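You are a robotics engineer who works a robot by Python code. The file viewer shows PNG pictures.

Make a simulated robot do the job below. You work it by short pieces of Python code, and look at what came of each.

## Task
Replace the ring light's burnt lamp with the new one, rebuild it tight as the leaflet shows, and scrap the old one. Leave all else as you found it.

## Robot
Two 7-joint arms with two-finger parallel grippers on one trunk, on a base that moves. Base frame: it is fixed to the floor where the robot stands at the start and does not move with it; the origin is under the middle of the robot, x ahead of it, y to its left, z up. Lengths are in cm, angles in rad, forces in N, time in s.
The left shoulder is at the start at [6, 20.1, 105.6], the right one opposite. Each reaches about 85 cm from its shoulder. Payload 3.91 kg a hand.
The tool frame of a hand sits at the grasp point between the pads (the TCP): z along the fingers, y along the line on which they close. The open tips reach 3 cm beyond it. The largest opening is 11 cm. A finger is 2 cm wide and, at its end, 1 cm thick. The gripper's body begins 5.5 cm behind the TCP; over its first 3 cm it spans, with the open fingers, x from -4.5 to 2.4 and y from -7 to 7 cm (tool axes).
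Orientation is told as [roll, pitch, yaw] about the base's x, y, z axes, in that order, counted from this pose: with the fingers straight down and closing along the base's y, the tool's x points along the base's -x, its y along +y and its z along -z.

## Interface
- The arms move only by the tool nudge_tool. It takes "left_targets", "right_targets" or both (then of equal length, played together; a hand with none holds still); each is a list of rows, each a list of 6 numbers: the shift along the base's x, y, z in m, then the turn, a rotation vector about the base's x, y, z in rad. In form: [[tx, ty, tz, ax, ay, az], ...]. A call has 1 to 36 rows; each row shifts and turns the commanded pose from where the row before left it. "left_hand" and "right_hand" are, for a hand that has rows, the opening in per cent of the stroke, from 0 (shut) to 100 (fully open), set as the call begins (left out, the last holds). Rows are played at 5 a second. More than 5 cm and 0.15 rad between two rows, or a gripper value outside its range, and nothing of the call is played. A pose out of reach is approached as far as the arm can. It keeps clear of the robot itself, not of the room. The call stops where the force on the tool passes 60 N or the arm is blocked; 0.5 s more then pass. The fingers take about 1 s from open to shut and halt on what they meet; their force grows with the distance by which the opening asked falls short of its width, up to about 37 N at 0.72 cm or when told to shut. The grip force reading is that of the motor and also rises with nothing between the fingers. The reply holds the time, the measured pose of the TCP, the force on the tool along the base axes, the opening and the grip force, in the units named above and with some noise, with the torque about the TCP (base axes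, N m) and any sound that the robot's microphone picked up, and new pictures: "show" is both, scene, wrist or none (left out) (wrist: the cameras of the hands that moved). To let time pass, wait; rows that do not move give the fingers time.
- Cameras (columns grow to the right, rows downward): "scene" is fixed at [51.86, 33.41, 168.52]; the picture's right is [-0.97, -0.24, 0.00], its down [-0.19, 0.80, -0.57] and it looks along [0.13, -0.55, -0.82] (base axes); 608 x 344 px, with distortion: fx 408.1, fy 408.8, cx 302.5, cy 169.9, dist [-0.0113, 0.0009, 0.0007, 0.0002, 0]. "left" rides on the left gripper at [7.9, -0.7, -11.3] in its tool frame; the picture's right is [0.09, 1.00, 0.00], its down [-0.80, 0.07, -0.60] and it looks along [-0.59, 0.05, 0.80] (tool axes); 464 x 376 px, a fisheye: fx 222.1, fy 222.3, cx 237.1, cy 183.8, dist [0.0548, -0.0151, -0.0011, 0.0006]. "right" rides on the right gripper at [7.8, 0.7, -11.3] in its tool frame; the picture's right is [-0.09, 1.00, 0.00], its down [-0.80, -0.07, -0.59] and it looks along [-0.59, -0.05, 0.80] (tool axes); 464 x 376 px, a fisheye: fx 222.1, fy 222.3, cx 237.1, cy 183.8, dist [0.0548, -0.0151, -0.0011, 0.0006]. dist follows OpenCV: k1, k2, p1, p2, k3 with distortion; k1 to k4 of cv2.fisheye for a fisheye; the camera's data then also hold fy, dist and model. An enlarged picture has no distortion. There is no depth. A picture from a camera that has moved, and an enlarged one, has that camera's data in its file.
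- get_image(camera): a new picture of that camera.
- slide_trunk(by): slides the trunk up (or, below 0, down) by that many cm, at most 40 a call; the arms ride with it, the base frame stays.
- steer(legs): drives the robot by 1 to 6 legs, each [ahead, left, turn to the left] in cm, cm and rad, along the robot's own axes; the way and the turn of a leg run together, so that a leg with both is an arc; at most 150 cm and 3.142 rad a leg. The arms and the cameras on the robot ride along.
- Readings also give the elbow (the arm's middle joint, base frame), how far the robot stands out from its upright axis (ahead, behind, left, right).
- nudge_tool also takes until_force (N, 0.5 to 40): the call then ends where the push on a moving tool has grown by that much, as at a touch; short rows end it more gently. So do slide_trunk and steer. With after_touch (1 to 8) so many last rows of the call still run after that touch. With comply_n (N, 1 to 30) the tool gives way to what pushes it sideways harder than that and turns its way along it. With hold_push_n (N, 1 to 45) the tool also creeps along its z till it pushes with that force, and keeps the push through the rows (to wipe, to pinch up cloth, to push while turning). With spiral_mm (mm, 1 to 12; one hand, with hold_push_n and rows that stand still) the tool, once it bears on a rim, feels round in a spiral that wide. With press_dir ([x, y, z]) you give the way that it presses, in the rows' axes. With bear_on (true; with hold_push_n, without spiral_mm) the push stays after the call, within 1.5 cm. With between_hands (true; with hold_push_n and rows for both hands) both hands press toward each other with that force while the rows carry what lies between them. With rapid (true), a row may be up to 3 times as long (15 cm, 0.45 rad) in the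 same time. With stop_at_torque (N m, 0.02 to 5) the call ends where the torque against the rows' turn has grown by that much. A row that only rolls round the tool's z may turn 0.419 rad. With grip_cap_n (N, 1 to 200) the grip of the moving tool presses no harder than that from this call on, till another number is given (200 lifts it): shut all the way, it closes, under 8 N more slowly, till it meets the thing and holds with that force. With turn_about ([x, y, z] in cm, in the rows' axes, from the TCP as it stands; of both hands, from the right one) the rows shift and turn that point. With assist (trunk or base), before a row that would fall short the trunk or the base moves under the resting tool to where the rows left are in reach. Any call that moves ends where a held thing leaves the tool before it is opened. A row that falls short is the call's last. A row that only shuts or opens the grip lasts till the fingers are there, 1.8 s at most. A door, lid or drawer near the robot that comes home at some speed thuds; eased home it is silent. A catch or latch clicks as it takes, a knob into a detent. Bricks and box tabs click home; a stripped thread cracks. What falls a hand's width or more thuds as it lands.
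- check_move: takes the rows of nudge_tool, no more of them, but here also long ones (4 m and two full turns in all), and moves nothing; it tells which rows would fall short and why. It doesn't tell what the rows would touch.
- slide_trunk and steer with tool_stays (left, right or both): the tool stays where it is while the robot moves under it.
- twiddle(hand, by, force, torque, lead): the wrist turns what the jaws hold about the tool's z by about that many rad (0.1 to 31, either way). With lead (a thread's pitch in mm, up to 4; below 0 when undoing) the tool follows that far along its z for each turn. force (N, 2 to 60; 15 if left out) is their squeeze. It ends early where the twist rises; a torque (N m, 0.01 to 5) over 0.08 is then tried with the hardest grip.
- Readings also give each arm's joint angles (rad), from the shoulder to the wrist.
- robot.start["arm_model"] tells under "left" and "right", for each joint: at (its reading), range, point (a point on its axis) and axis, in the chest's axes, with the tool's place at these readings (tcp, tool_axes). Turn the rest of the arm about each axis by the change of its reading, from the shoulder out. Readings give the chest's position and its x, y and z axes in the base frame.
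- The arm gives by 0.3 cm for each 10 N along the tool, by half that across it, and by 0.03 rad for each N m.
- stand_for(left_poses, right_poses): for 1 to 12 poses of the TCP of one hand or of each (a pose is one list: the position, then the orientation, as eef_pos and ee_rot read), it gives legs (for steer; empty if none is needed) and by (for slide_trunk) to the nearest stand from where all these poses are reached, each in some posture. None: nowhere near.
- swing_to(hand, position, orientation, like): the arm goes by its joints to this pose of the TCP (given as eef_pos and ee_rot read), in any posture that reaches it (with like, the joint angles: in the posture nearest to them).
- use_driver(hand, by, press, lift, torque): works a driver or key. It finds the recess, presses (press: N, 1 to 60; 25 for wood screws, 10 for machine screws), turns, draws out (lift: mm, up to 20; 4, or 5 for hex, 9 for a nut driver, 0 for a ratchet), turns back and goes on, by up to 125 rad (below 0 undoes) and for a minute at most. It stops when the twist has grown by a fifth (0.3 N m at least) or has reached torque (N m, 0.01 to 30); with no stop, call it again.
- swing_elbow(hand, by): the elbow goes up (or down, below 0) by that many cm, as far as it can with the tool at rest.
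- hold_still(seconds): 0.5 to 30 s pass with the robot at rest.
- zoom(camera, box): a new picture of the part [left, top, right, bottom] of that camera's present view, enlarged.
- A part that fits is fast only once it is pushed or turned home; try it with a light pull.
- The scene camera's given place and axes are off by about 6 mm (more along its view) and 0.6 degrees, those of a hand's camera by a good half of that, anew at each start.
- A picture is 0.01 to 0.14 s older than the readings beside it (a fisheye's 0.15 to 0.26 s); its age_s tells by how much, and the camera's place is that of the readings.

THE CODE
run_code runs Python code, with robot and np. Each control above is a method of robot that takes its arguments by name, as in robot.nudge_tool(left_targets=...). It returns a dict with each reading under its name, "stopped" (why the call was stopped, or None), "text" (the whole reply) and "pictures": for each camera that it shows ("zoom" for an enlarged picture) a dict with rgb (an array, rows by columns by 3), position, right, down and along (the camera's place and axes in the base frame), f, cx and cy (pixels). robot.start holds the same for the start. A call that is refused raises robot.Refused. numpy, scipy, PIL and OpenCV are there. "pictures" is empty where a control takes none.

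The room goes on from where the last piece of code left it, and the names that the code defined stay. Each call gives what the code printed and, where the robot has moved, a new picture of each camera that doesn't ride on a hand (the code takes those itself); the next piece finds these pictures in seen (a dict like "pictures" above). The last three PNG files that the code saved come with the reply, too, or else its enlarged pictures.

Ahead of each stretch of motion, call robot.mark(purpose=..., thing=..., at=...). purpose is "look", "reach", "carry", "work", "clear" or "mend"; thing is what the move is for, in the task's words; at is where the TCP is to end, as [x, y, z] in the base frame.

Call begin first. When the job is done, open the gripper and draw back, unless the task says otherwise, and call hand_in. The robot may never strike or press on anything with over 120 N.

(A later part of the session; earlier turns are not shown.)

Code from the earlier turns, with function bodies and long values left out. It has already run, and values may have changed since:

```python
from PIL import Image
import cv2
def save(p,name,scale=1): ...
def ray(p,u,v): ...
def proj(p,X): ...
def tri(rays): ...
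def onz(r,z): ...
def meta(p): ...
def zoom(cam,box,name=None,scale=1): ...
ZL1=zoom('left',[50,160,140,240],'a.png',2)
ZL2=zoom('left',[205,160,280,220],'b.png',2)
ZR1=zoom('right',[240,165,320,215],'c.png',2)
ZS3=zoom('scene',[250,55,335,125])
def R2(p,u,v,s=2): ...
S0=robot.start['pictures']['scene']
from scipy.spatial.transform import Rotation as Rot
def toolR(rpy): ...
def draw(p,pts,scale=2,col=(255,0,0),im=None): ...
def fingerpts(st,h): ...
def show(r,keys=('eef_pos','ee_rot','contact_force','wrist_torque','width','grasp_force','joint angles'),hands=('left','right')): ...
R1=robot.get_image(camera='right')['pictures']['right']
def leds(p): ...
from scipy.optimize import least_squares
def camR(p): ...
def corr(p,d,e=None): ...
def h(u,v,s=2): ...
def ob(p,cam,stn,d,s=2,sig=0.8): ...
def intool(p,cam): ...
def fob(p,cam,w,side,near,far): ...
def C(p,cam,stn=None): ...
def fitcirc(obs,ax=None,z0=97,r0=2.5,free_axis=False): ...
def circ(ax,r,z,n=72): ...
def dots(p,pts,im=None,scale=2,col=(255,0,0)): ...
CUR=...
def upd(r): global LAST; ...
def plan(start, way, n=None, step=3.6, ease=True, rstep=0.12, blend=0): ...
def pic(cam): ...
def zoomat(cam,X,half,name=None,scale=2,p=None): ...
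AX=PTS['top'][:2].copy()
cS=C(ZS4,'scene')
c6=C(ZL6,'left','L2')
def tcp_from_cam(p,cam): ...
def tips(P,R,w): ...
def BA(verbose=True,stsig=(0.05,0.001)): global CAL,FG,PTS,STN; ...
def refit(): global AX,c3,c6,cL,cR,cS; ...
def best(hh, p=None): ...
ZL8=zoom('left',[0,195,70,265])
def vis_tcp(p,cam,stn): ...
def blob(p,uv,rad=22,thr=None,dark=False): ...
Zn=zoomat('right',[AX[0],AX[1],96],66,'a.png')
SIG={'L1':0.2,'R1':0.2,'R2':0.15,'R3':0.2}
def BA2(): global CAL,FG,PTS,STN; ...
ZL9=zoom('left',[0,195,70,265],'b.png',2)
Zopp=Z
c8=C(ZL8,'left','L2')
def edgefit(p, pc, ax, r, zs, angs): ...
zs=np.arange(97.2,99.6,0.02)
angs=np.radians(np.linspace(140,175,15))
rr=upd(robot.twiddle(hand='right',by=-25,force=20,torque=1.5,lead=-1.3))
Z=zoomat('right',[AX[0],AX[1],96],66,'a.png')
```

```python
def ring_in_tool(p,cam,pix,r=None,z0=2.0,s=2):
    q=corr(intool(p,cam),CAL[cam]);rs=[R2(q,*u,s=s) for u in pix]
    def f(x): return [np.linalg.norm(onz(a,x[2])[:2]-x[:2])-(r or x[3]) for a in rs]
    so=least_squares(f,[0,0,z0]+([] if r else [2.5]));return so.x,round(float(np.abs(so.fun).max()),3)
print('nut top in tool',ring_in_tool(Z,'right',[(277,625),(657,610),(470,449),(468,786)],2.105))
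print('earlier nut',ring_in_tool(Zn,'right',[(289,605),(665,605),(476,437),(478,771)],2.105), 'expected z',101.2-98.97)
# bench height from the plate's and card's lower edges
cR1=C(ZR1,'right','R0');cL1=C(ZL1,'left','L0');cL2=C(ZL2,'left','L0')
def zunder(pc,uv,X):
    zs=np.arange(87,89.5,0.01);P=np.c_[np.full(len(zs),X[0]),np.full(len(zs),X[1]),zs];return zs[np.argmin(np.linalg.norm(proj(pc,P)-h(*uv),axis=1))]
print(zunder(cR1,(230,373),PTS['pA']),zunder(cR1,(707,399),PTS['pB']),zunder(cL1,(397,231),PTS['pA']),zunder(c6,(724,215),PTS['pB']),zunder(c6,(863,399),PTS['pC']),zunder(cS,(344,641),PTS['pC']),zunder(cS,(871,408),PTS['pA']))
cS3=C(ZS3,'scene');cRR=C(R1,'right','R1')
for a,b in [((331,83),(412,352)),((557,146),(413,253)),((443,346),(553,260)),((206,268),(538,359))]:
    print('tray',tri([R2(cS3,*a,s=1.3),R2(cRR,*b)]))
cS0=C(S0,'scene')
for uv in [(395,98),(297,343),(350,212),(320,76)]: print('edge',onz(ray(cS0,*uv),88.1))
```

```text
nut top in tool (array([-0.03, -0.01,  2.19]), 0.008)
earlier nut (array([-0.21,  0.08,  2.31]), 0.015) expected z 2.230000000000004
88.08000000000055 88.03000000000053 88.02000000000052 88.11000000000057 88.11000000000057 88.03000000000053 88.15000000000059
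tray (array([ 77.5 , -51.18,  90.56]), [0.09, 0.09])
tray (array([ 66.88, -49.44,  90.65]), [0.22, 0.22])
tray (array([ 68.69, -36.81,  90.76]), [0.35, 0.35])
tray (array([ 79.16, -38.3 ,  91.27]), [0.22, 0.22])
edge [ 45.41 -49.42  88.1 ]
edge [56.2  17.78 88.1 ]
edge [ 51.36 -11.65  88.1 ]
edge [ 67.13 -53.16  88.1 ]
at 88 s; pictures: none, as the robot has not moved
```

```python
def traj(start,way,v=3.6,w=0.13,blend=1.0,slow_end=True):
    """start: pose (6) with yaw unwrapped; way: [x,y,z,yaw(,vmax)] ; rows with rounded corners and eased ends"""
    P=[np.r_[start[:3],start[5]]]+[np.array(q[:4],float) for q in way]
    dt=0.02;dense=[]
    for a,b,q in zip(P[:-1],P[1:],way):
        vv=q[4] if len(q)>4 else v
        T=max(np.linalg.norm(b[:3]-a[:3])/vv,abs(b[3]-a[3])/w,1e-3);m=max(1,int(round(T/dt)))
        dense+=list(a+(b-a)*np.linspace(0,1,m,endpoint=False)[:,None])
    dense=np.array(dense+[P[-1]]);k=int(blend/dt)
    pad=np.vstack([np.repeat(dense[:1],k,0),dense,np.repeat(dense[-1:],k,0)])
    dense=np.stack([np.convolve(pad[:,i],np.ones(k+1)/(k+1),'valid') for i in range(4)],1)
    n=int(np.ceil((len(dense)-1)*dt));t=np.linspace(0,len(dense)-1,n+1)
    Q=np.stack([np.interp(t,np.arange(len(dense)),dense[:,i]) for i in range(4)],1)
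    tilt=(Rot.from_euler('xyz',[0,0,start[5]])*Rot.from_euler('xyz',start[3:]).inv()).as_rotvec()
    rows=[]
    for i in range(n):
        d=Q[i+1]-Q[i];rv=np.array([0,0,d[3]])
        if i==0: rv=(Rot.from_rotvec(rv)*Rot.from_rotvec(tilt)).as_rotvec()
        rows.append([float(x) for x in np.r_[d[:3]/100,rv]])
    return rows,Q
ZERO=[0.,0,0,0,0,0]
def near(b,yaw): b=b.copy();b[5]=yaw+np.angle(np.exp(1j*(b[5]-yaw)));return b
TZ=88.08;YAW=1.57
SP={'nut':[52.5,-41],'blue':[61,-41],'white':[57,-33.8]}
b=near(best('right'),3.67);print(b)
rows,Q=traj(b,[[b[0],b[1],104.0,b[5],1.2],[60,-32,104.0,2.8],[*SP['nut'],95.5,YAW],[*SP['nut'],92.0,YAW,1.8]],w=0.14)
print(len(rows));print(Q)
print(robot.check_move(right_targets=rows)['text'])
```

```text
[ 66.56 -23.51 101.8    0.01  -0.01   3.67]
20
[[ 66.56 -23.51 101.8    3.67]
 [ 66.56 -23.51 102.38   3.67]
 [ 66.55 -23.53 103.55   3.67]
 [ 65.9  -24.37 104.     3.58]
 [ 64.86 -25.72 104.     3.44]
 [ 63.81 -27.07 104.     3.3 ]
 [ 62.76 -28.42 104.     3.17]
 [ 61.72 -29.78 104.     3.03]
 [ 60.67 -31.13 104.     2.89]
 [ 59.7  -32.36 103.65   2.75]
 [ 58.86 -33.37 102.7    2.61]
 [ 58.01 -34.39 101.75   2.47]
 [ 57.17 -35.4  100.79   2.34]
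 [ 56.32 -36.41  99.83   2.2 ]
 [ 55.48 -37.42  98.88   2.06]
 [ 54.64 -38.44  97.92   1.92]
 [ 53.79 -39.45  96.96   1.78]
 [ 52.95 -40.46  96.01   1.64]
 [ 52.5  -41.    94.66   1.57]
 [ 52.5  -41.    92.88   1.57]
 [ 52.5  -41.    92.     1.57]]
every row is in reach
at 88 s; pictures: scene
```

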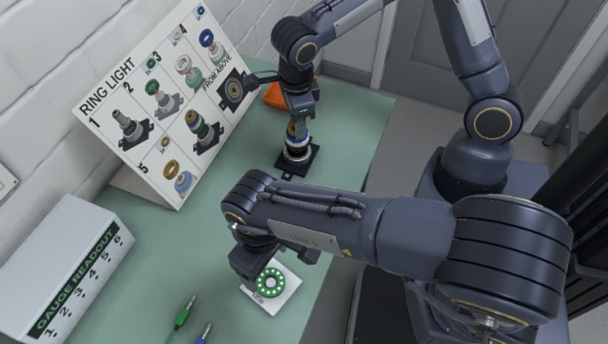

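```python
robot.mark(purpose='carry',thing='brass nut',at=[*SP['nut'],91.4])
rr=upd(robot.nudge_tool(right_targets=rows));show(rr,hands=('right',))
if rr['stopped'] is None:
    rr=upd(robot.nudge_tool(right_targets=[[0,0,-0.0012,0,0,0]]*8,until_force=3));show(rr,hands=('right',))
Z=zoomat('right',[*SP['nut'],89],66,'a.png');print(tcp_from_cam(Z,'right')[0])
ZZ=zoomat('scene',[*SP['nut'],90],25,'b.png',1.5)
```

```text
t 92.5 stopped: None
right {'eef_pos': [52.37, -41.05, 91.99], 'ee_rot': [0.005, 0.001, 1.574], 'contact_force': [-0.2, 0.3, -0.2], 'wrist_torque': [-0.01, -0.01, 0.0], 'width': 4.1, 'grasp_force': 35.9, 'joint angles': [0.501, 0.194, 0.298, 2.238, -0.613, 0.744, -1.314]}
["right joints allow a turn about the tool's z of: [4.538, -1.745]"]
t 94.8 stopped: stopped in row 8 (right hand): the force on the tool changed by as much as was asked; the commanded pose now lies on the row's line, as far along as the tool got
right {'eef_pos': [52.41, -41.13, 91.19], 'ee_rot': [0.005, 0.001, 1.574], 'contact_force': [-0.3, 0.2, -0.3], 'wrist_torque': [0.01, 0.02, 0.01], 'width': 4.1, 'grasp_force': 35.9, 'joint angles': [0.497, 0.222, 0.288, 2.243, -0.642, 0.717, -1.288]}
["right joints allow a turn about the tool's z of: [5.934, -2.269]", "stopped in row 8 (right hand): the force on the tool changed by as much as was asked; the commanded pose now lies on the row's line, as far along as the tool got"]
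[ 52.47 -40.95  91.19]
at 95 s; pictures: scene, a.png, b.png
```

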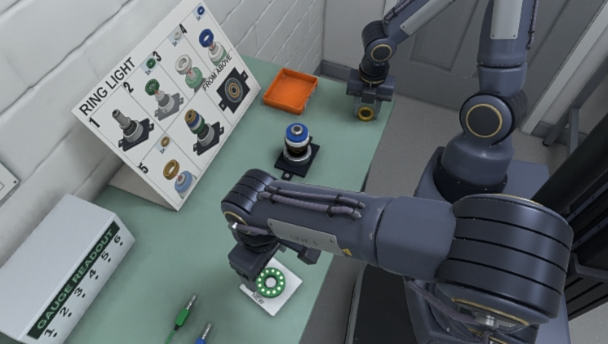

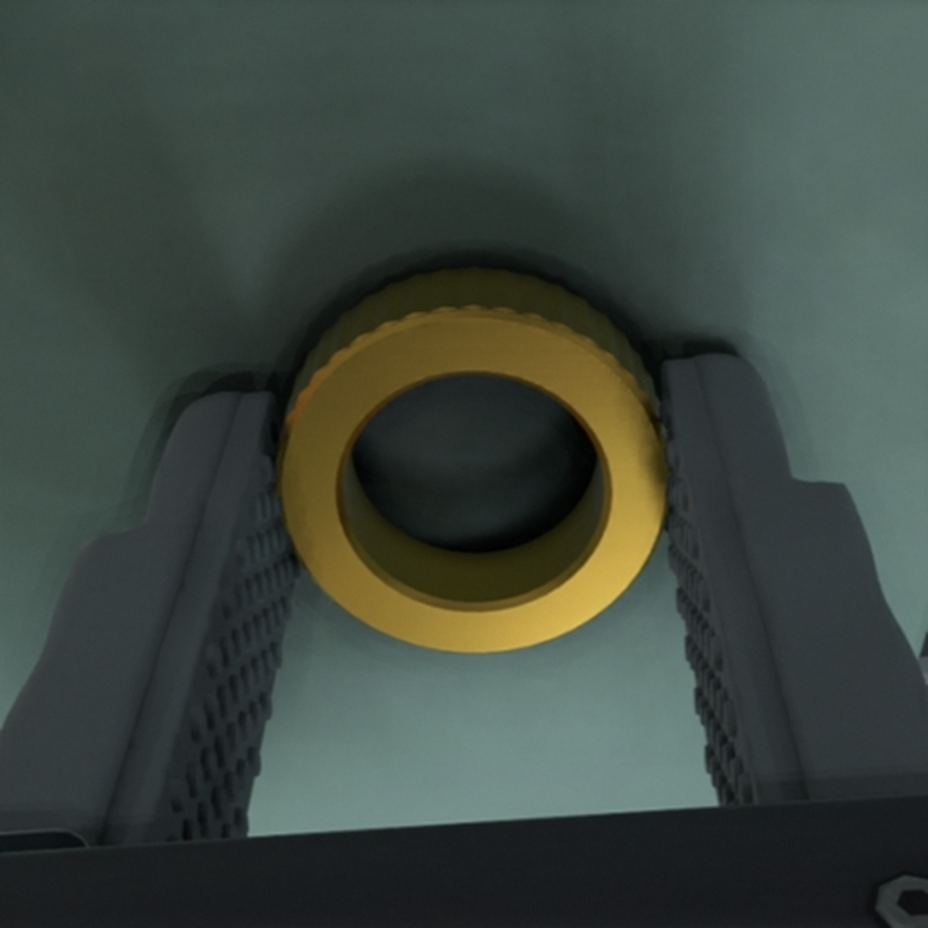

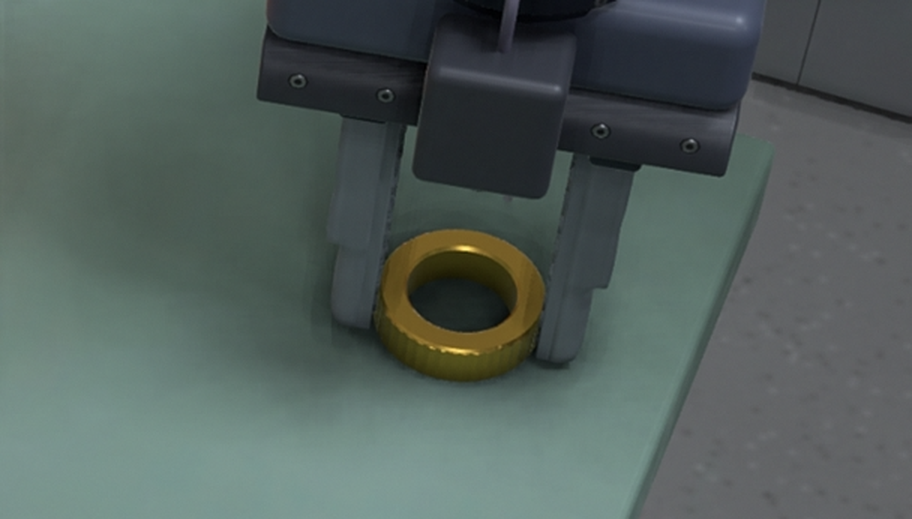

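```python
print('nut top in tool',ring_in_tool(Z,'right',[(281,495),(666,470),(474,307),(474,654)],2.105))
PUT={'nut':best('right')};print(PUT)
robot.mark(purpose='clear',thing='brass nut',at=[*SP['nut'],95])
rr=upd(robot.nudge_tool(right_targets=[ZERO],right_hand=57));show(rr,hands=('right',))
b=near(best('right'),YAW)
tgt=[AX[0],AX[1],99.95,YAW]
rows,Q=traj(b,[[b[0],b[1],95,YAW,2.2],[61.5,-30,103.5,YAW],[AX[0],AX[1],103.5,YAW,3.0],tgt+[1.5]])
robot.mark(purpose='reach',thing='blue ring',at=tgt[:3])
rr=upd(robot.nudge_tool(right_targets=rows+[ZERO,ZERO]));show(rr,hands=('right',))
Z=zoomat('right',[AX[0],AX[1],96],66,'a.png');print(tcp_from_cam(Z,'right')[0])
ZL11=zoom('left',[0,195,70,265]);ZS7=zoom('scene',[270,100,330,175])
pts=np.vstack([circ(AX,2.5,96.76,n=36),tips(*tcp_from_cam(Z,'right'),rr['right_width'])])
Image.fromarray(dots(C(ZL11,'left','L2'),pts)).save('b.png');Image.fromarray(dots(C(ZS7,'scene'),pts)).save('c.png')
```

```text
nut top in tool (array([-0.06, -0.02,  2.22]), 0.024)
{'nut': array([ 52.45, -41.02,  91.19,   0.01,  -0.  ,   1.57])}
t 95.8 stopped: None
right {'eef_pos': [52.38, -41.12, 91.16], 'ee_rot': [0.007, -0.002, 1.57], 'contact_force': [-0.6, -0.6, -0.1], 'wrist_torque': [0.02, -0.01, 0.02], 'width': 6.25, 'grasp_force': 0.2, 'joint angles': [0.497, 0.222, 0.288, 2.243, -0.642, 0.717, -1.288]}
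["right joints allow a turn about the tool's z of: [5.934, -2.269]"]
t 98.8 stopped: None
right {'eef_pos': [66.43, -23.64, 99.85], 'ee_rot': [-0.004, 0.007, 1.572], 'contact_force': [-0.9, -1.3, -0.6], 'wrist_torque': [0.01, 0.03, 0.0], 'width': 6.25, 'grasp_force': 0.0, 'joint angles': [0.014, 0.559, 0.456, 1.676, -0.618, 1.18, -0.867]}
["right joints allow a turn about the tool's z of: [5.236, -2.443]"]
[ 66.43 -23.65  99.81]
at 99 s; pictures: scene, a.png, b.png, c.png
```

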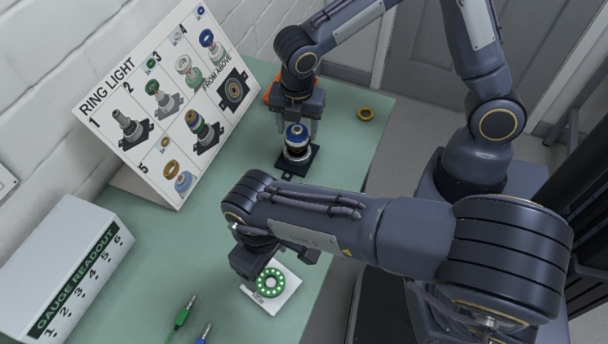

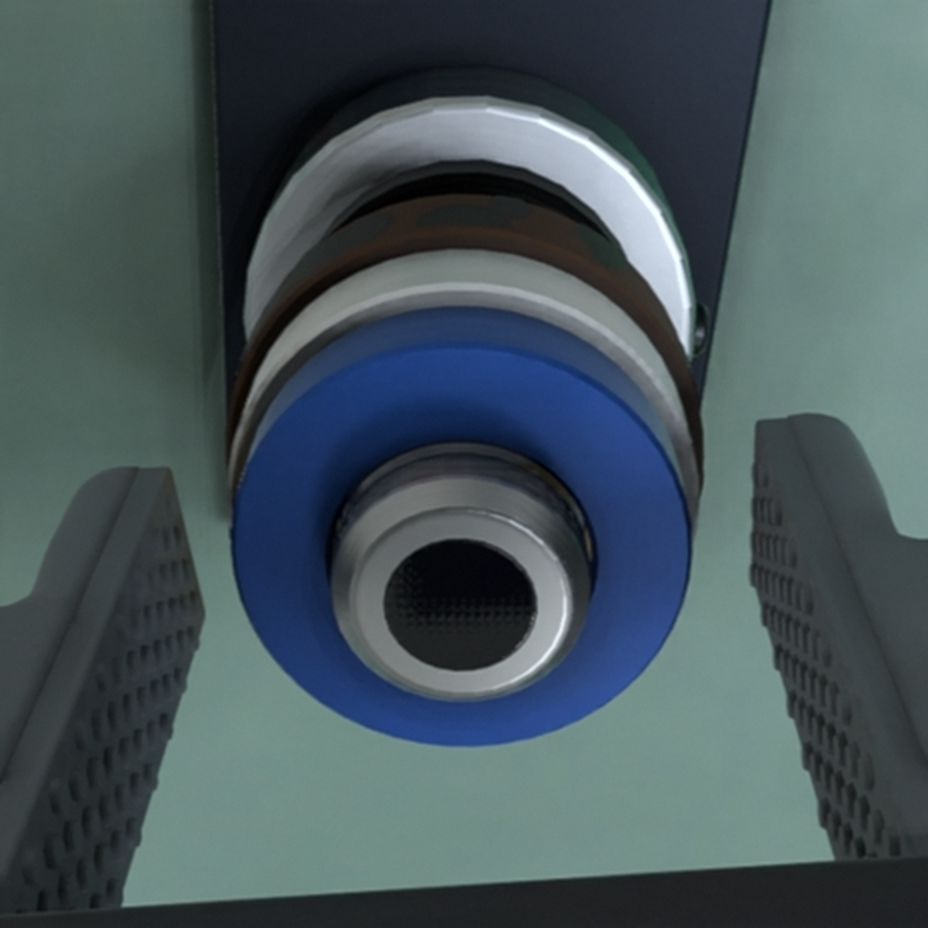

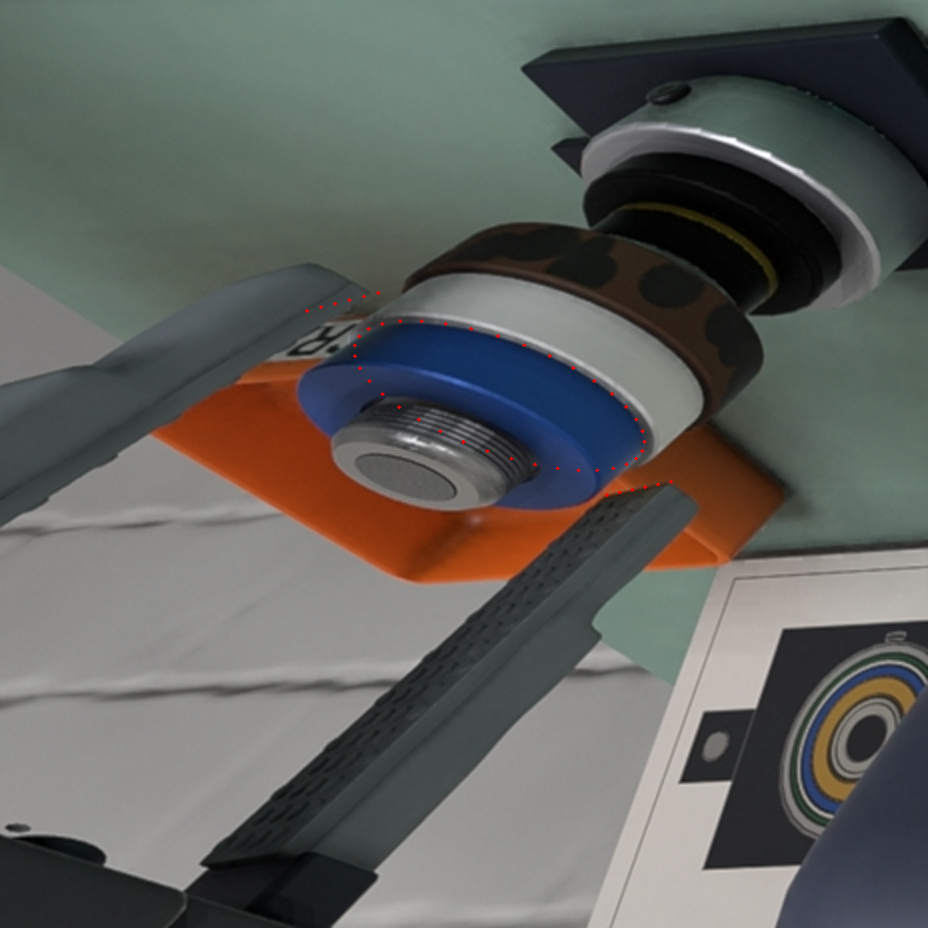

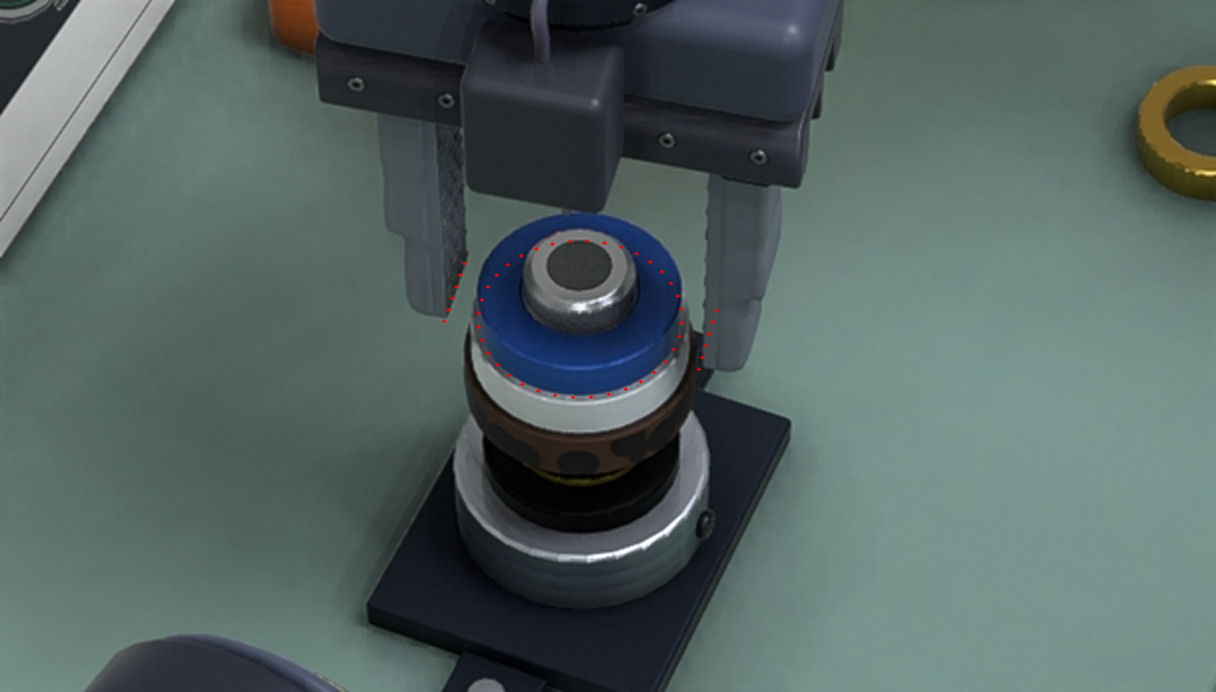

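```python
print('blue top in tool',ring_in_tool(Z,'right',[(235,555),(691,535),(462,343),(466,745)],2.47))
print('shaft top disc in tool',ring_in_tool(Z,'right',[(385,605),(537,603),(461,538),(461,670)]))
robot.mark(purpose='reach',thing='blue ring',at=[AX[0],AX[1],99.85])
rr=upd(robot.nudge_tool(right_targets=[ZERO],right_hand=0,grip_cap_n=22));show(rr,hands=('right',))
GRIP={'blue':best('right')};print(GRIP)
```

```text
blue top in tool (array([-0.02, -0.05,  2.1 ]), 0.002)
shaft top disc in tool (array([  7.63,   0.89, -11.44,   0.  ]), 0.0)
t 100.2 stopped: None
right {'eef_pos': [66.56, -23.75, 99.97], 'ee_rot': [-0.002, 0.005, 1.569], 'contact_force': [-0.9, 0.5, 2.9], 'wrist_torque': [-0.04, 0.06, -0.01], 'width': 4.86, 'grasp_force': 20.6, 'joint angles': [0.016, 0.559, 0.456, 1.674, -0.616, 1.182, -0.866]}
["right joints allow a turn about the tool's z of: [5.236, -2.443]"]
{'blue': array([ 66.57, -23.71,  99.96,  -0.  ,   0.  ,   1.57])}
at 100 s; pictures: scene
```

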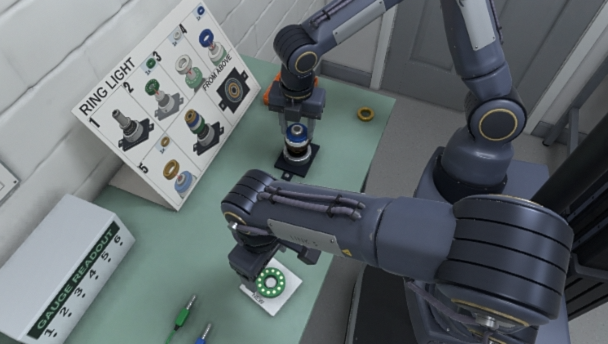

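```python
def carry_off(name,zdown,lift=103.6,via=None):
    b=near(best('right'),YAW);b[3:5]=0
    s=SP[name];via=via or [b[0]+(s[0]-b[0])*0.45,b[1]+(s[1]-b[1])*0.45,lift-0.3,YAW]
    rows,Q=traj(b,[[b[0],b[1],lift,YAW,1.1],via,[s[0],s[1],zdown+4,YAW],[s[0],s[1],zdown+0.55,YAW,1.8]])
    robot.mark(purpose='carry',thing=name+' ring',at=[s[0],s[1],zdown])
    rr=upd(robot.nudge_tool(right_targets=rows));show(rr,hands=('right',))
    if rr['stopped'] is None:
        rr=upd(robot.nudge_tool(right_targets=[[0,0,-0.0012,0,0,0]]*9,until_force=3));show(rr,hands=('right',))
    PUT[name]=best('right');print(PUT[name])
    return rr
rr=carry_off('blue',91.1)
Z=zoomat('right',[*SP['blue'],89],66,'a.png')
ZZ=zoom('scene',[270,90,390,175],'b.png',2)
```

```text
t 103.1 stopped: None
right {'eef_pos': [60.92, -40.95, 91.67], 'ee_rot': [-0.002, 0.005, 1.569], 'contact_force': [-0.2, -0.2, 0.5], 'wrist_torque': [0.05, 0.03, 0.02], 'width': 4.86, 'grasp_force': 20.8, 'joint angles': [0.452, 0.405, 0.342, 1.963, -0.665, 0.853, -1.244]}
["right joints allow a turn about the tool's z of: [5.76, -1.92]"]
t 104.9 stopped: stopped in row 6 (right hand): the force on the tool changed by as much as was asked; the commanded pose now lies on the row's line, as far along as the tool got
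right {'eef_pos': [61.01, -41.09, 91.17], 'ee_rot': [-0.002, 0.005, 1.569], 'contact_force': [0.0, -0.9, -0.1], 'wrist_torque': [-0.01, -0.01, 0.02], 'width': 4.86, 'grasp_force': 21.2, 'joint angles': [0.45, 0.417, 0.335, 1.967, -0.675, 0.841, -1.236]}
["right joints allow a turn about the tool's z of: [5.76, -1.92]", "stopped in row 6 (right hand): the force on the tool changed by as much as was asked; the commanded pose now lies on the row's line, as far along as the tool got"]
[ 60.93 -41.08  91.16  -0.     0.     1.57]
at 105 s; pictures: scene, a.png, b.png
```

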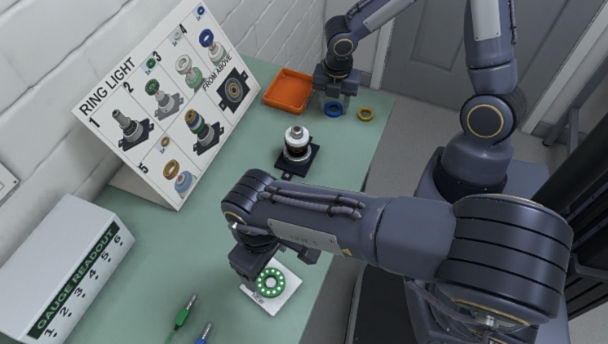

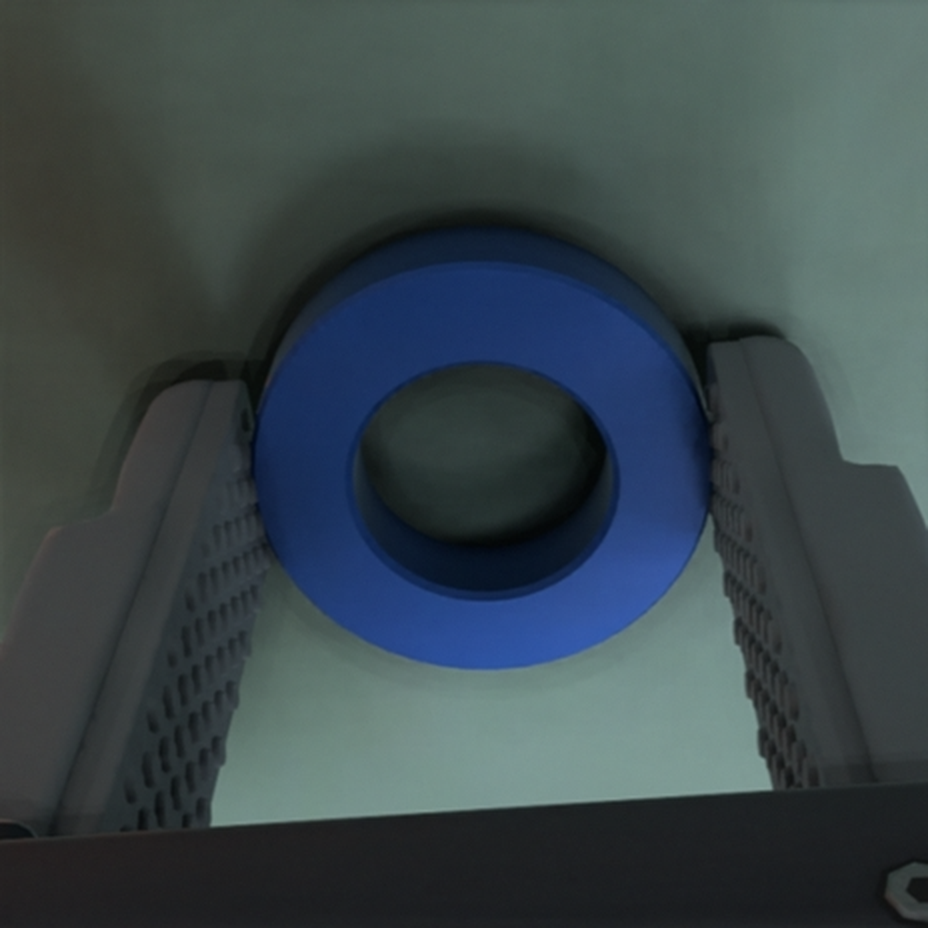

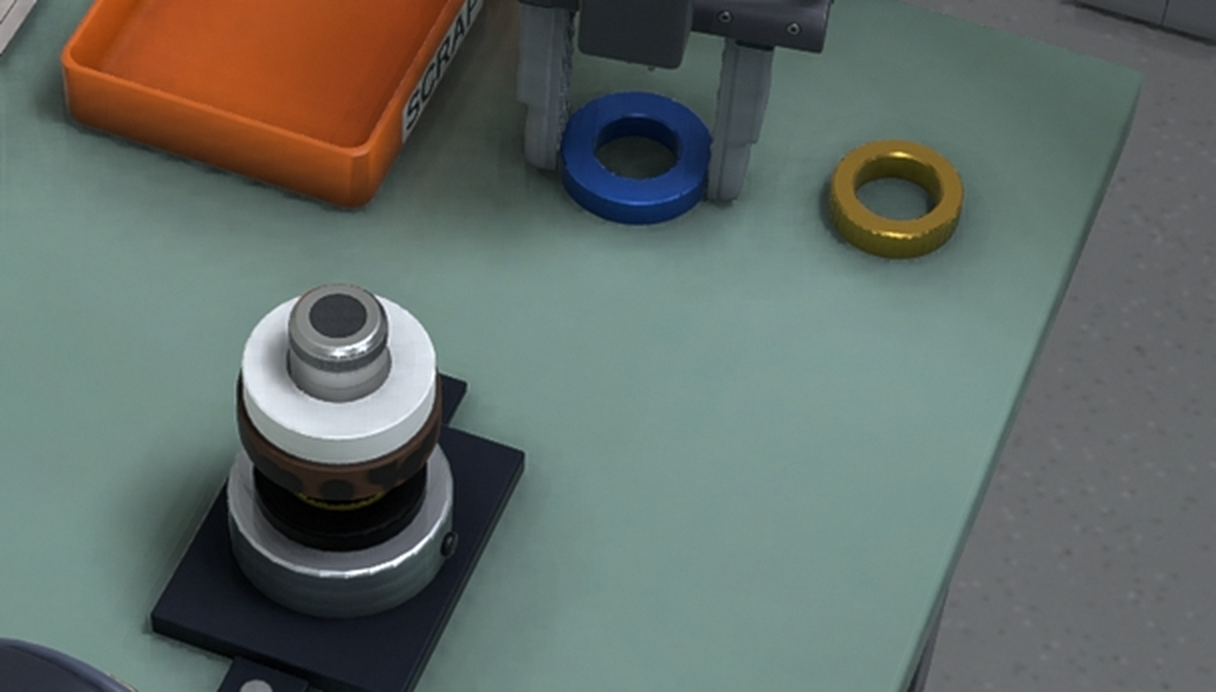

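```python
def go_to_stack(prev,name,z,opening,hover=103.5):
    robot.mark(purpose='clear',thing=prev,at=[*CUR['right'][:2],95])
    rr=upd(robot.nudge_tool(right_targets=[ZERO],right_hand=opening))
    b=near(best('right'),YAW);tgt=[AX[0],AX[1],z,YAW]
    mid=[b[0]+(AX[0]-b[0])*0.55,b[1]+(AX[1]-b[1])*0.55,hover,YAW]
    rows,Q=traj(b,[[b[0],b[1],95,YAW,2.2],mid,[AX[0],AX[1],hover,YAW,3.0],tgt+[1.7]])
    robot.mark(purpose='reach',thing=name,at=tgt[:3])
    rr=upd(robot.nudge_tool(right_targets=rows+[ZERO,ZERO]));show(rr,hands=('right',))
    return rr
rr=go_to_stack('blue ring','white ring',98.75,61)
Z=zoomat('right',[AX[0],AX[1],95],68,'a.png');print(tcp_from_cam(Z,'right')[0])
ZL11=zoom('left',[0,190,70,260])
pts=np.vstack([circ(AX,2.7,95.56,n=36),tips(*tcp_from_cam(Z,'right'),rr['right_width'])])
Image.fromarray(dots(C(ZL11,'left','L2'),pts)).save('b.png')
```

```text
t 108.7 stopped: None
right {'eef_pos': [66.33, -23.61, 98.81], 'ee_rot': [0.001, -0.002, 1.569], 'contact_force': [-0.8, -0.2, -0.2], 'wrist_torque': [0.01, 0.0, 0.01], 'width': 6.66, 'grasp_force': 0.0, 'joint angles': [0.017, 0.574, 0.447, 1.689, -0.623, 1.148, -0.859]}
["right joints allow a turn about the tool's z of: [5.236, -2.443]"]
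[ 66.53 -23.59  98.73]
at 109 s; pictures: scene, a.png, b.png
```

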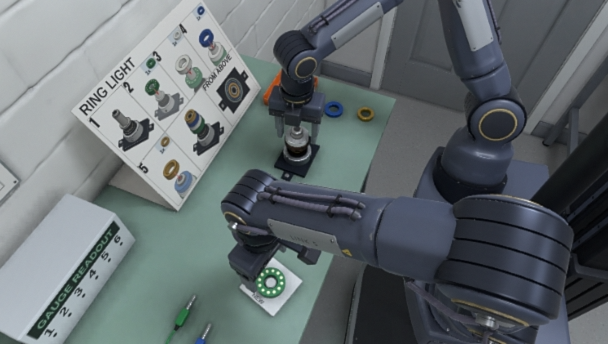

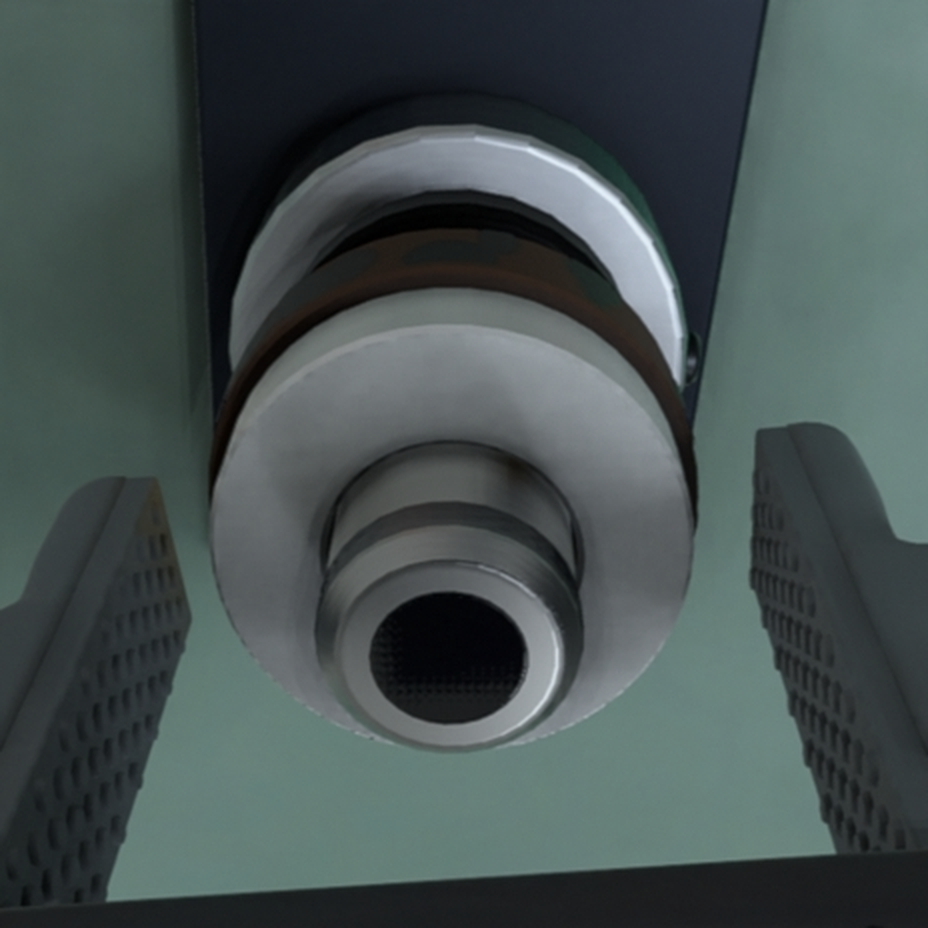

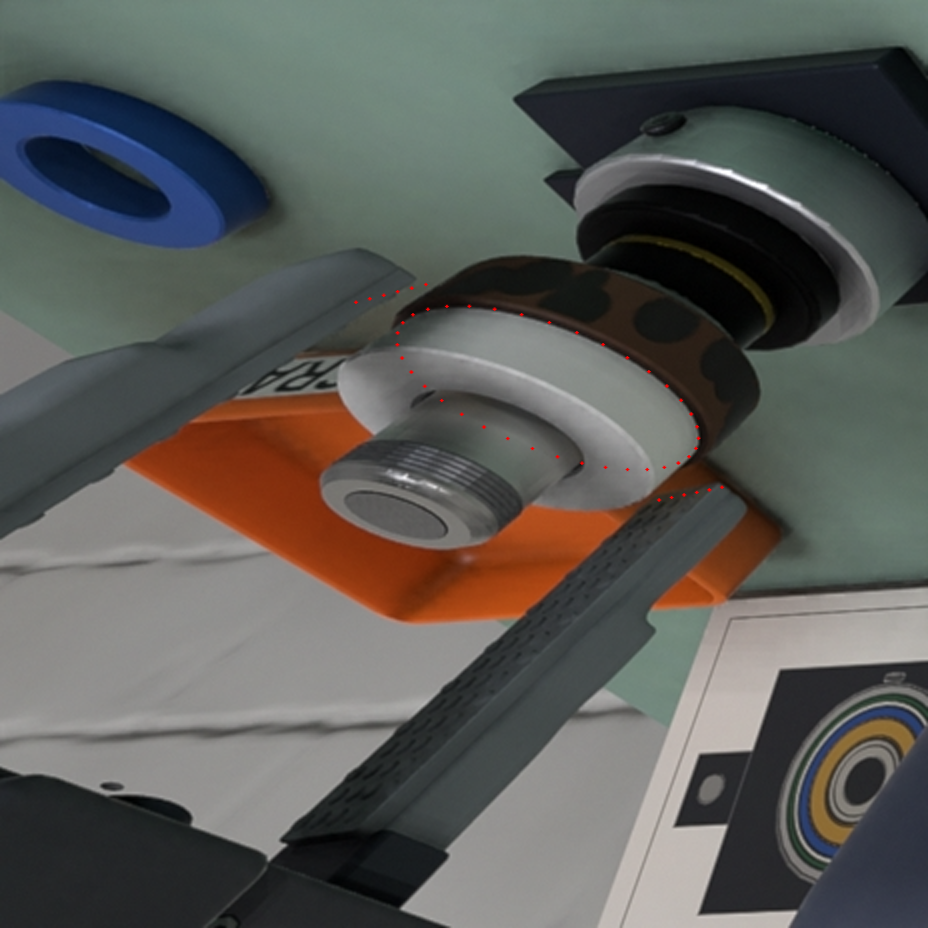

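```python
print('white top in tool',ring_in_tool(Z,'right',[(212,540),(694,530),(452,324),(330,724),(600,712)],2.67))
robot.mark(purpose='reach',thing='white ring',at=[AX[0],AX[1],98.75])
rr=upd(robot.nudge_tool(right_targets=[ZERO],right_hand=0));show(rr,hands=('right',))
GRIP['white']=best('right');print(GRIP['white'])
if 5.1<rr['right_width']<5.45:
    rr=carry_off('white',91.15)
    Z=zoomat('right',[*SP['white'],89],66,'a.png')
    ZZ=zoom('scene',[270,90,390,175],'b.png',2)
```

```text
white top in tool (array([ 0.16, -0.06,  1.93]), 0.019)
t 110.0 stopped: None
right {'eef_pos': [66.36, -23.62, 98.83], 'ee_rot': [-0.001, -0.002, 1.569], 'contact_force': [2.8, 1.0, 0.7], 'wrist_torque': [-0.02, -0.06, 0.01], 'width': 5.28, 'grasp_force': 21.7, 'joint angles': [0.017, 0.574, 0.447, 1.689, -0.623, 1.148, -0.859]}
["right joints allow a turn about the tool's z of: [5.236, -2.443]"]
[ 66.48 -23.61  98.78  -0.    -0.     1.57]
t 113.0 stopped: None
right {'eef_pos': [56.79, -33.72, 91.83], 'ee_rot': [0.002, -0.002, 1.569], 'contact_force': [-0.1, 0.4, -1.3], 'wrist_torque': [-0.02, -0.01, 0.02], 'width': 5.28, 'grasp_force': 21.1, 'joint angles': [0.293, 0.37, 0.372, 2.138, -0.693, 0.808, -0.983]}
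["right joints allow a turn about the tool's z of: [5.585, -2.443]"]
t 115.1 stopped: stopped in row 8 (right hand): the force on the tool changed by as much as was asked; the commanded pose now lies on the row's line, as far along as the tool got
right {'eef_pos': [56.82, -33.91, 91.16], 'ee_rot': [0.002, -0.002, 1.569], 'contact_force': [0.1, -0.5, 0.1], 'wrist_torque': [-0.02, 0.04, -0.02], 'width': 5.28, 'grasp_force': 21.3, 'joint angles': [0.291, 0.386, 0.361, 2.142, -0.709, 0.792, -0.972]}
["right joints allow a turn about the tool's z of: [5.585, -2.443]", "stopped in row 8 (right hand): the force on the tool changed by as much as was asked; the commanded pose now lies on the row's line, as far along as the tool got"]
[ 56.9  -33.89  91.2    0.    -0.     1.57]
at 115 s; pictures: scene, a.png, b.png
```

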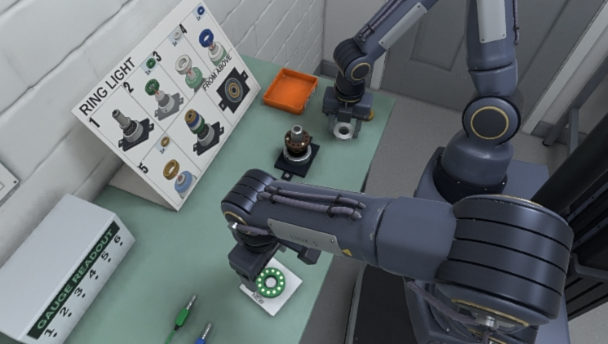

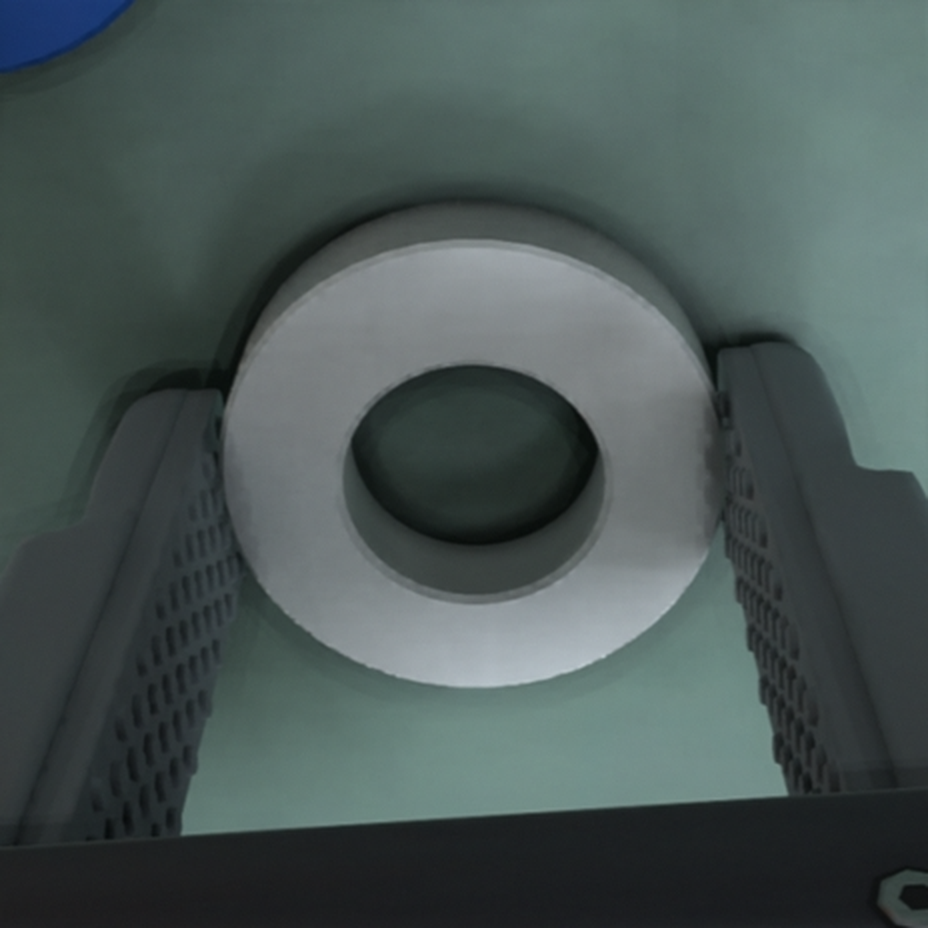

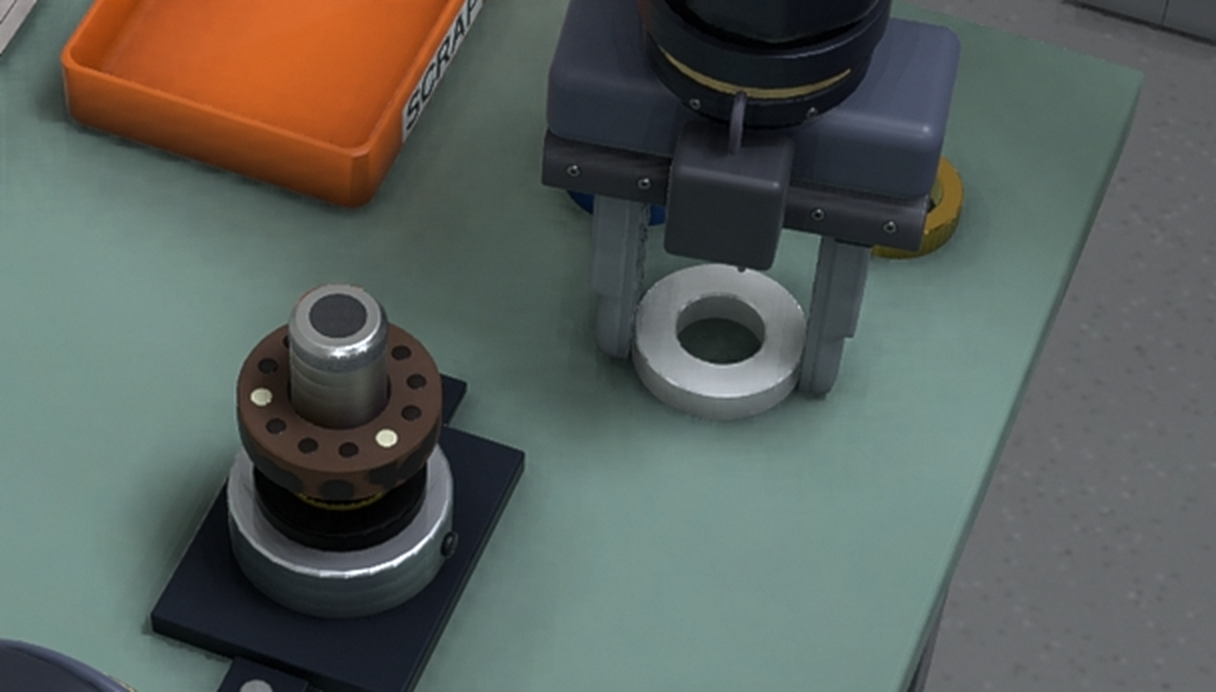

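```python
print('white top in tool',ring_in_tool(Z,'right',[(224,460),(724,450),(472,240),(476,688)],2.67))
rr=go_to_stack('white ring','burnt lamp',97.35,65)
Z=zoomat('right',[AX[0],AX[1],94],70,'a.png');print(tcp_from_cam(Z,'right')[0])
ZL11=zoom('left',[0,185,70,255])
pts=np.vstack([circ(AX,2.9,94.2,n=36),tips(*tcp_from_cam(Z,'right'),rr['right_width'])])
Image.fromarray(dots(C(ZL11,'left','L2'),pts)).save('b.png')
```

```text
white top in tool (array([0.05, 0.01, 2.02]), 0.023)
t 118.5 stopped: None
right {'eef_pos': [66.4, -23.53, 97.46], 'ee_rot': [-0.005, 0.005, 1.57], 'contact_force': [-0.3, -0.3, -0.5], 'wrist_torque': [0.03, 0.0, -0.04], 'width': 7.16, 'grasp_force': 0.0, 'joint angles': [0.016, 0.592, 0.435, 1.709, -0.646, 1.115, -0.841]}
["right joints allow a turn about the tool's z of: [5.236, -2.443]"]
[ 66.5  -23.46  97.39]
at 119 s; pictures: scene, a.png, b.png
```

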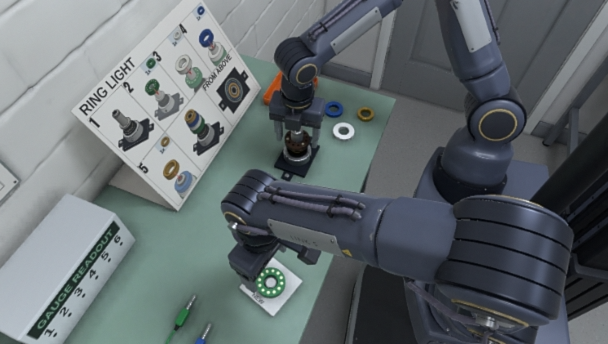

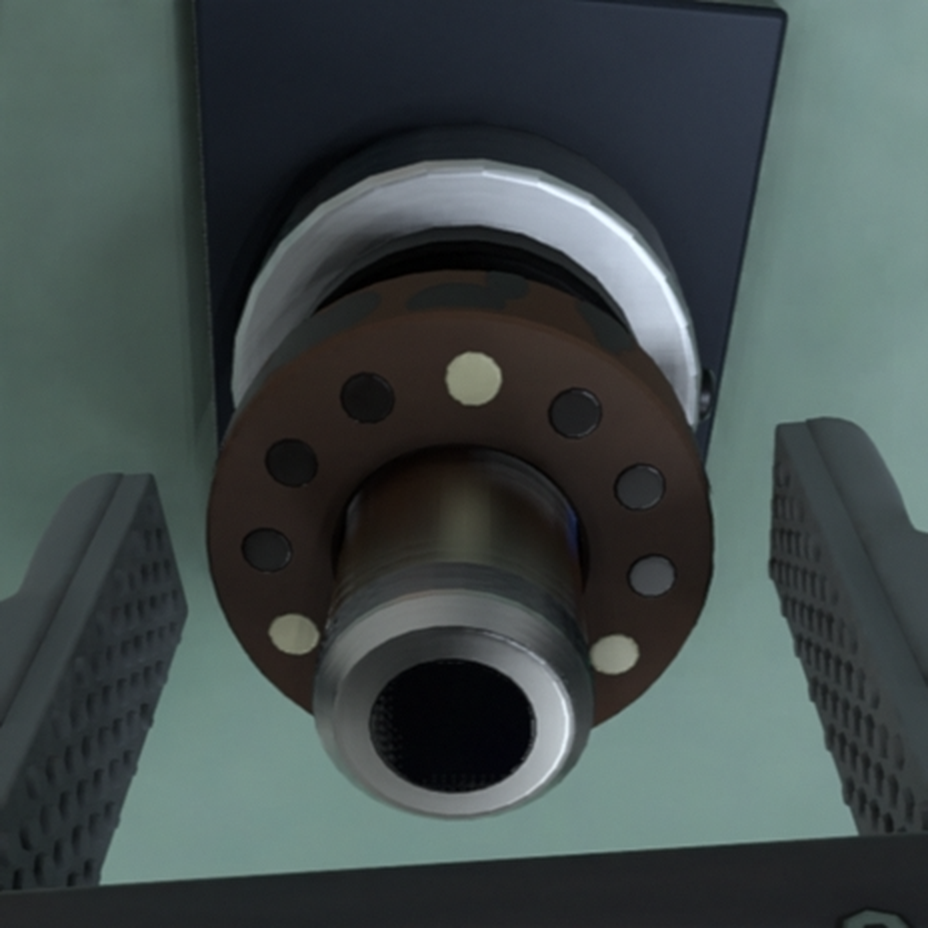

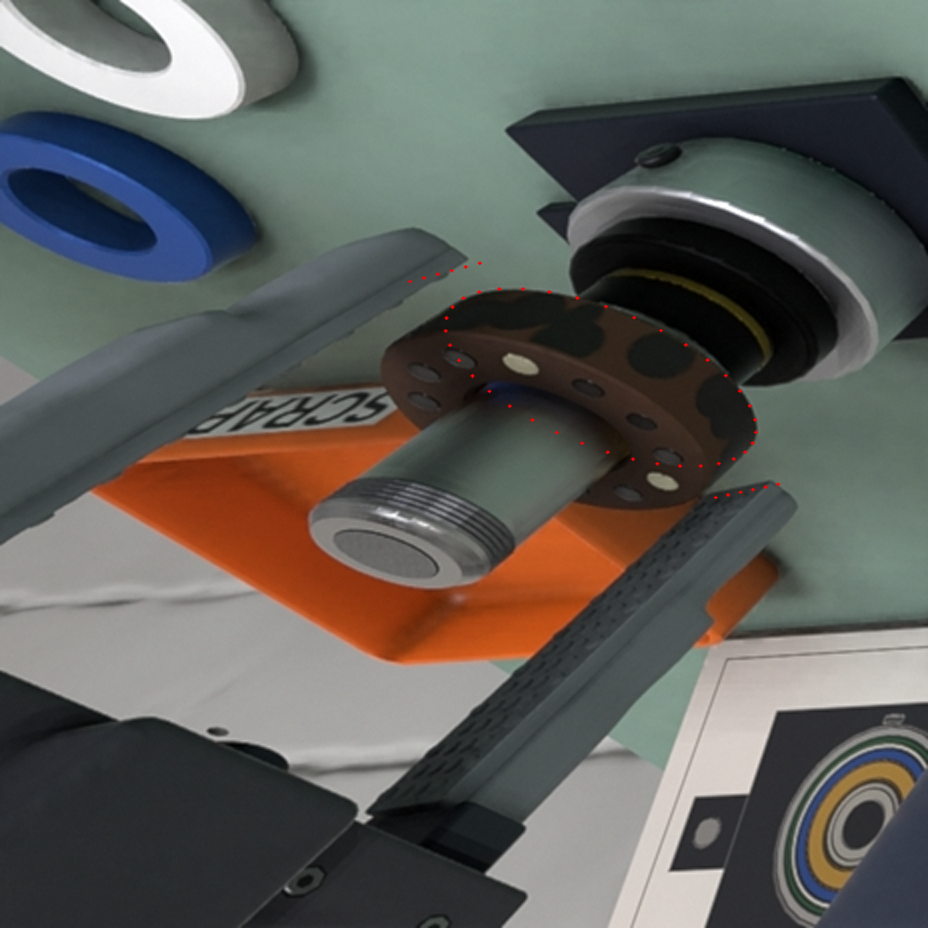

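```python
RLED=np.mean([np.linalg.norm(PTS[k][:2]-np.mean([PTS[j] for j in PTS if j.startswith('led')],0)[:2]) for k in PTS if k.startswith('led')]);print(RLED)
def lamp_in_left(name=None):
    P,Rt=tcp_from_cam(pic('left'),'left')
    Zl=zoom('left',[175,55,305,205],name,2);c=leds(Zl)
    x,e=ring_in_tool(Zl,'left',c,RLED,z0=5,s=1);return x,e,len(c),P,Rt
x,e,n,P,Rt=lamp_in_left();print(x,e,n,P+Rt@x)
bl=best('left');NEWW=bl[:3]+toolR(bl[3:])@x;print(bl,NEWW)
robot.mark(purpose='reach',thing='burnt lamp',at=[AX[0],AX[1],97.4])
rr=upd(robot.nudge_tool(right_targets=[ZERO],right_hand=0));show(rr,hands=('right',))
GRIP['lamp']=best('right')
TR=[73.0,-43.9]
if 5.5<rr['right_width']<5.9:
    b=near(best('right'),YAW);b[3:5]=0
    rows,Q=traj(b,[[b[0],b[1],103.7,YAW,1.3],[69.5,-34,103.2,1.15],[*TR,97,0.65],[*TR,92.2,0.65,1.8]])
    rowsL,QL=traj(bl,[[NEWW[0],NEWW[1],95,-0.35,1.3],[NEWW[0],NEWW[1],NEWW[2]+1.85,-0.35,1.0]])
    rowsL=[ZERO]*(len(rows)-len(rowsL))+rowsL
    print(len(rows),robot.check_move(right_targets=rows,left_targets=rowsL)['text'])
    robot.mark(purpose='carry',thing='burnt lamp',at=[*TR,91.5])
    rr=upd(robot.nudge_tool(right_targets=rows,left_targets=rowsL));show(rr)
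    if rr['stopped'] is None:
        rr=upd(robot.nudge_tool(right_targets=[[0,0,-0.0013,0,0,0]]*10,until_force=3));show(rr,hands=('right',))
    Z=zoomat('right',[*TR,89],100,'a.png')
    print(lamp_in_left('b.png')[:4])
```

```text
2.1999197403245137
[  5.91  -0.67 -11.56] 0.0 12 [ 58.51   9.83 111.61]
[ 64.23   8.43 100.04  -0.     0.01  -0.35] [ 58.51   9.81 111.63]
t 119.7 stopped: None
right {'eef_pos': [66.44, -23.56, 97.46], 'ee_rot': [-0.003, 0.005, 1.57], 'contact_force': [0.3, -0.1, 0.3], 'wrist_torque': [0.03, -0.01, 0.01], 'width': 5.71, 'grasp_force': 20.1, 'joint angles': [0.017, 0.593, 0.435, 1.705, -0.644, 1.117, -0.843]}
["right joints allow a turn about the tool's z of: [5.236, -2.443]"]
Traceback (most recent call last):
  File "code35", line 18, in <module>
    print(len(rows),robot.check_move(right_targets=rows,left_targets=rowsL)['text'])
                    ~~~~~~~~~~~~~~~~^^^^^^^^^^^^^^^^^^^^^^^^^^^^^^^^^^^^^^^
Refused: give rows for one hand, or as many for the one as for the other
at 120 s; pictures: scene, 128_zoom.png
```

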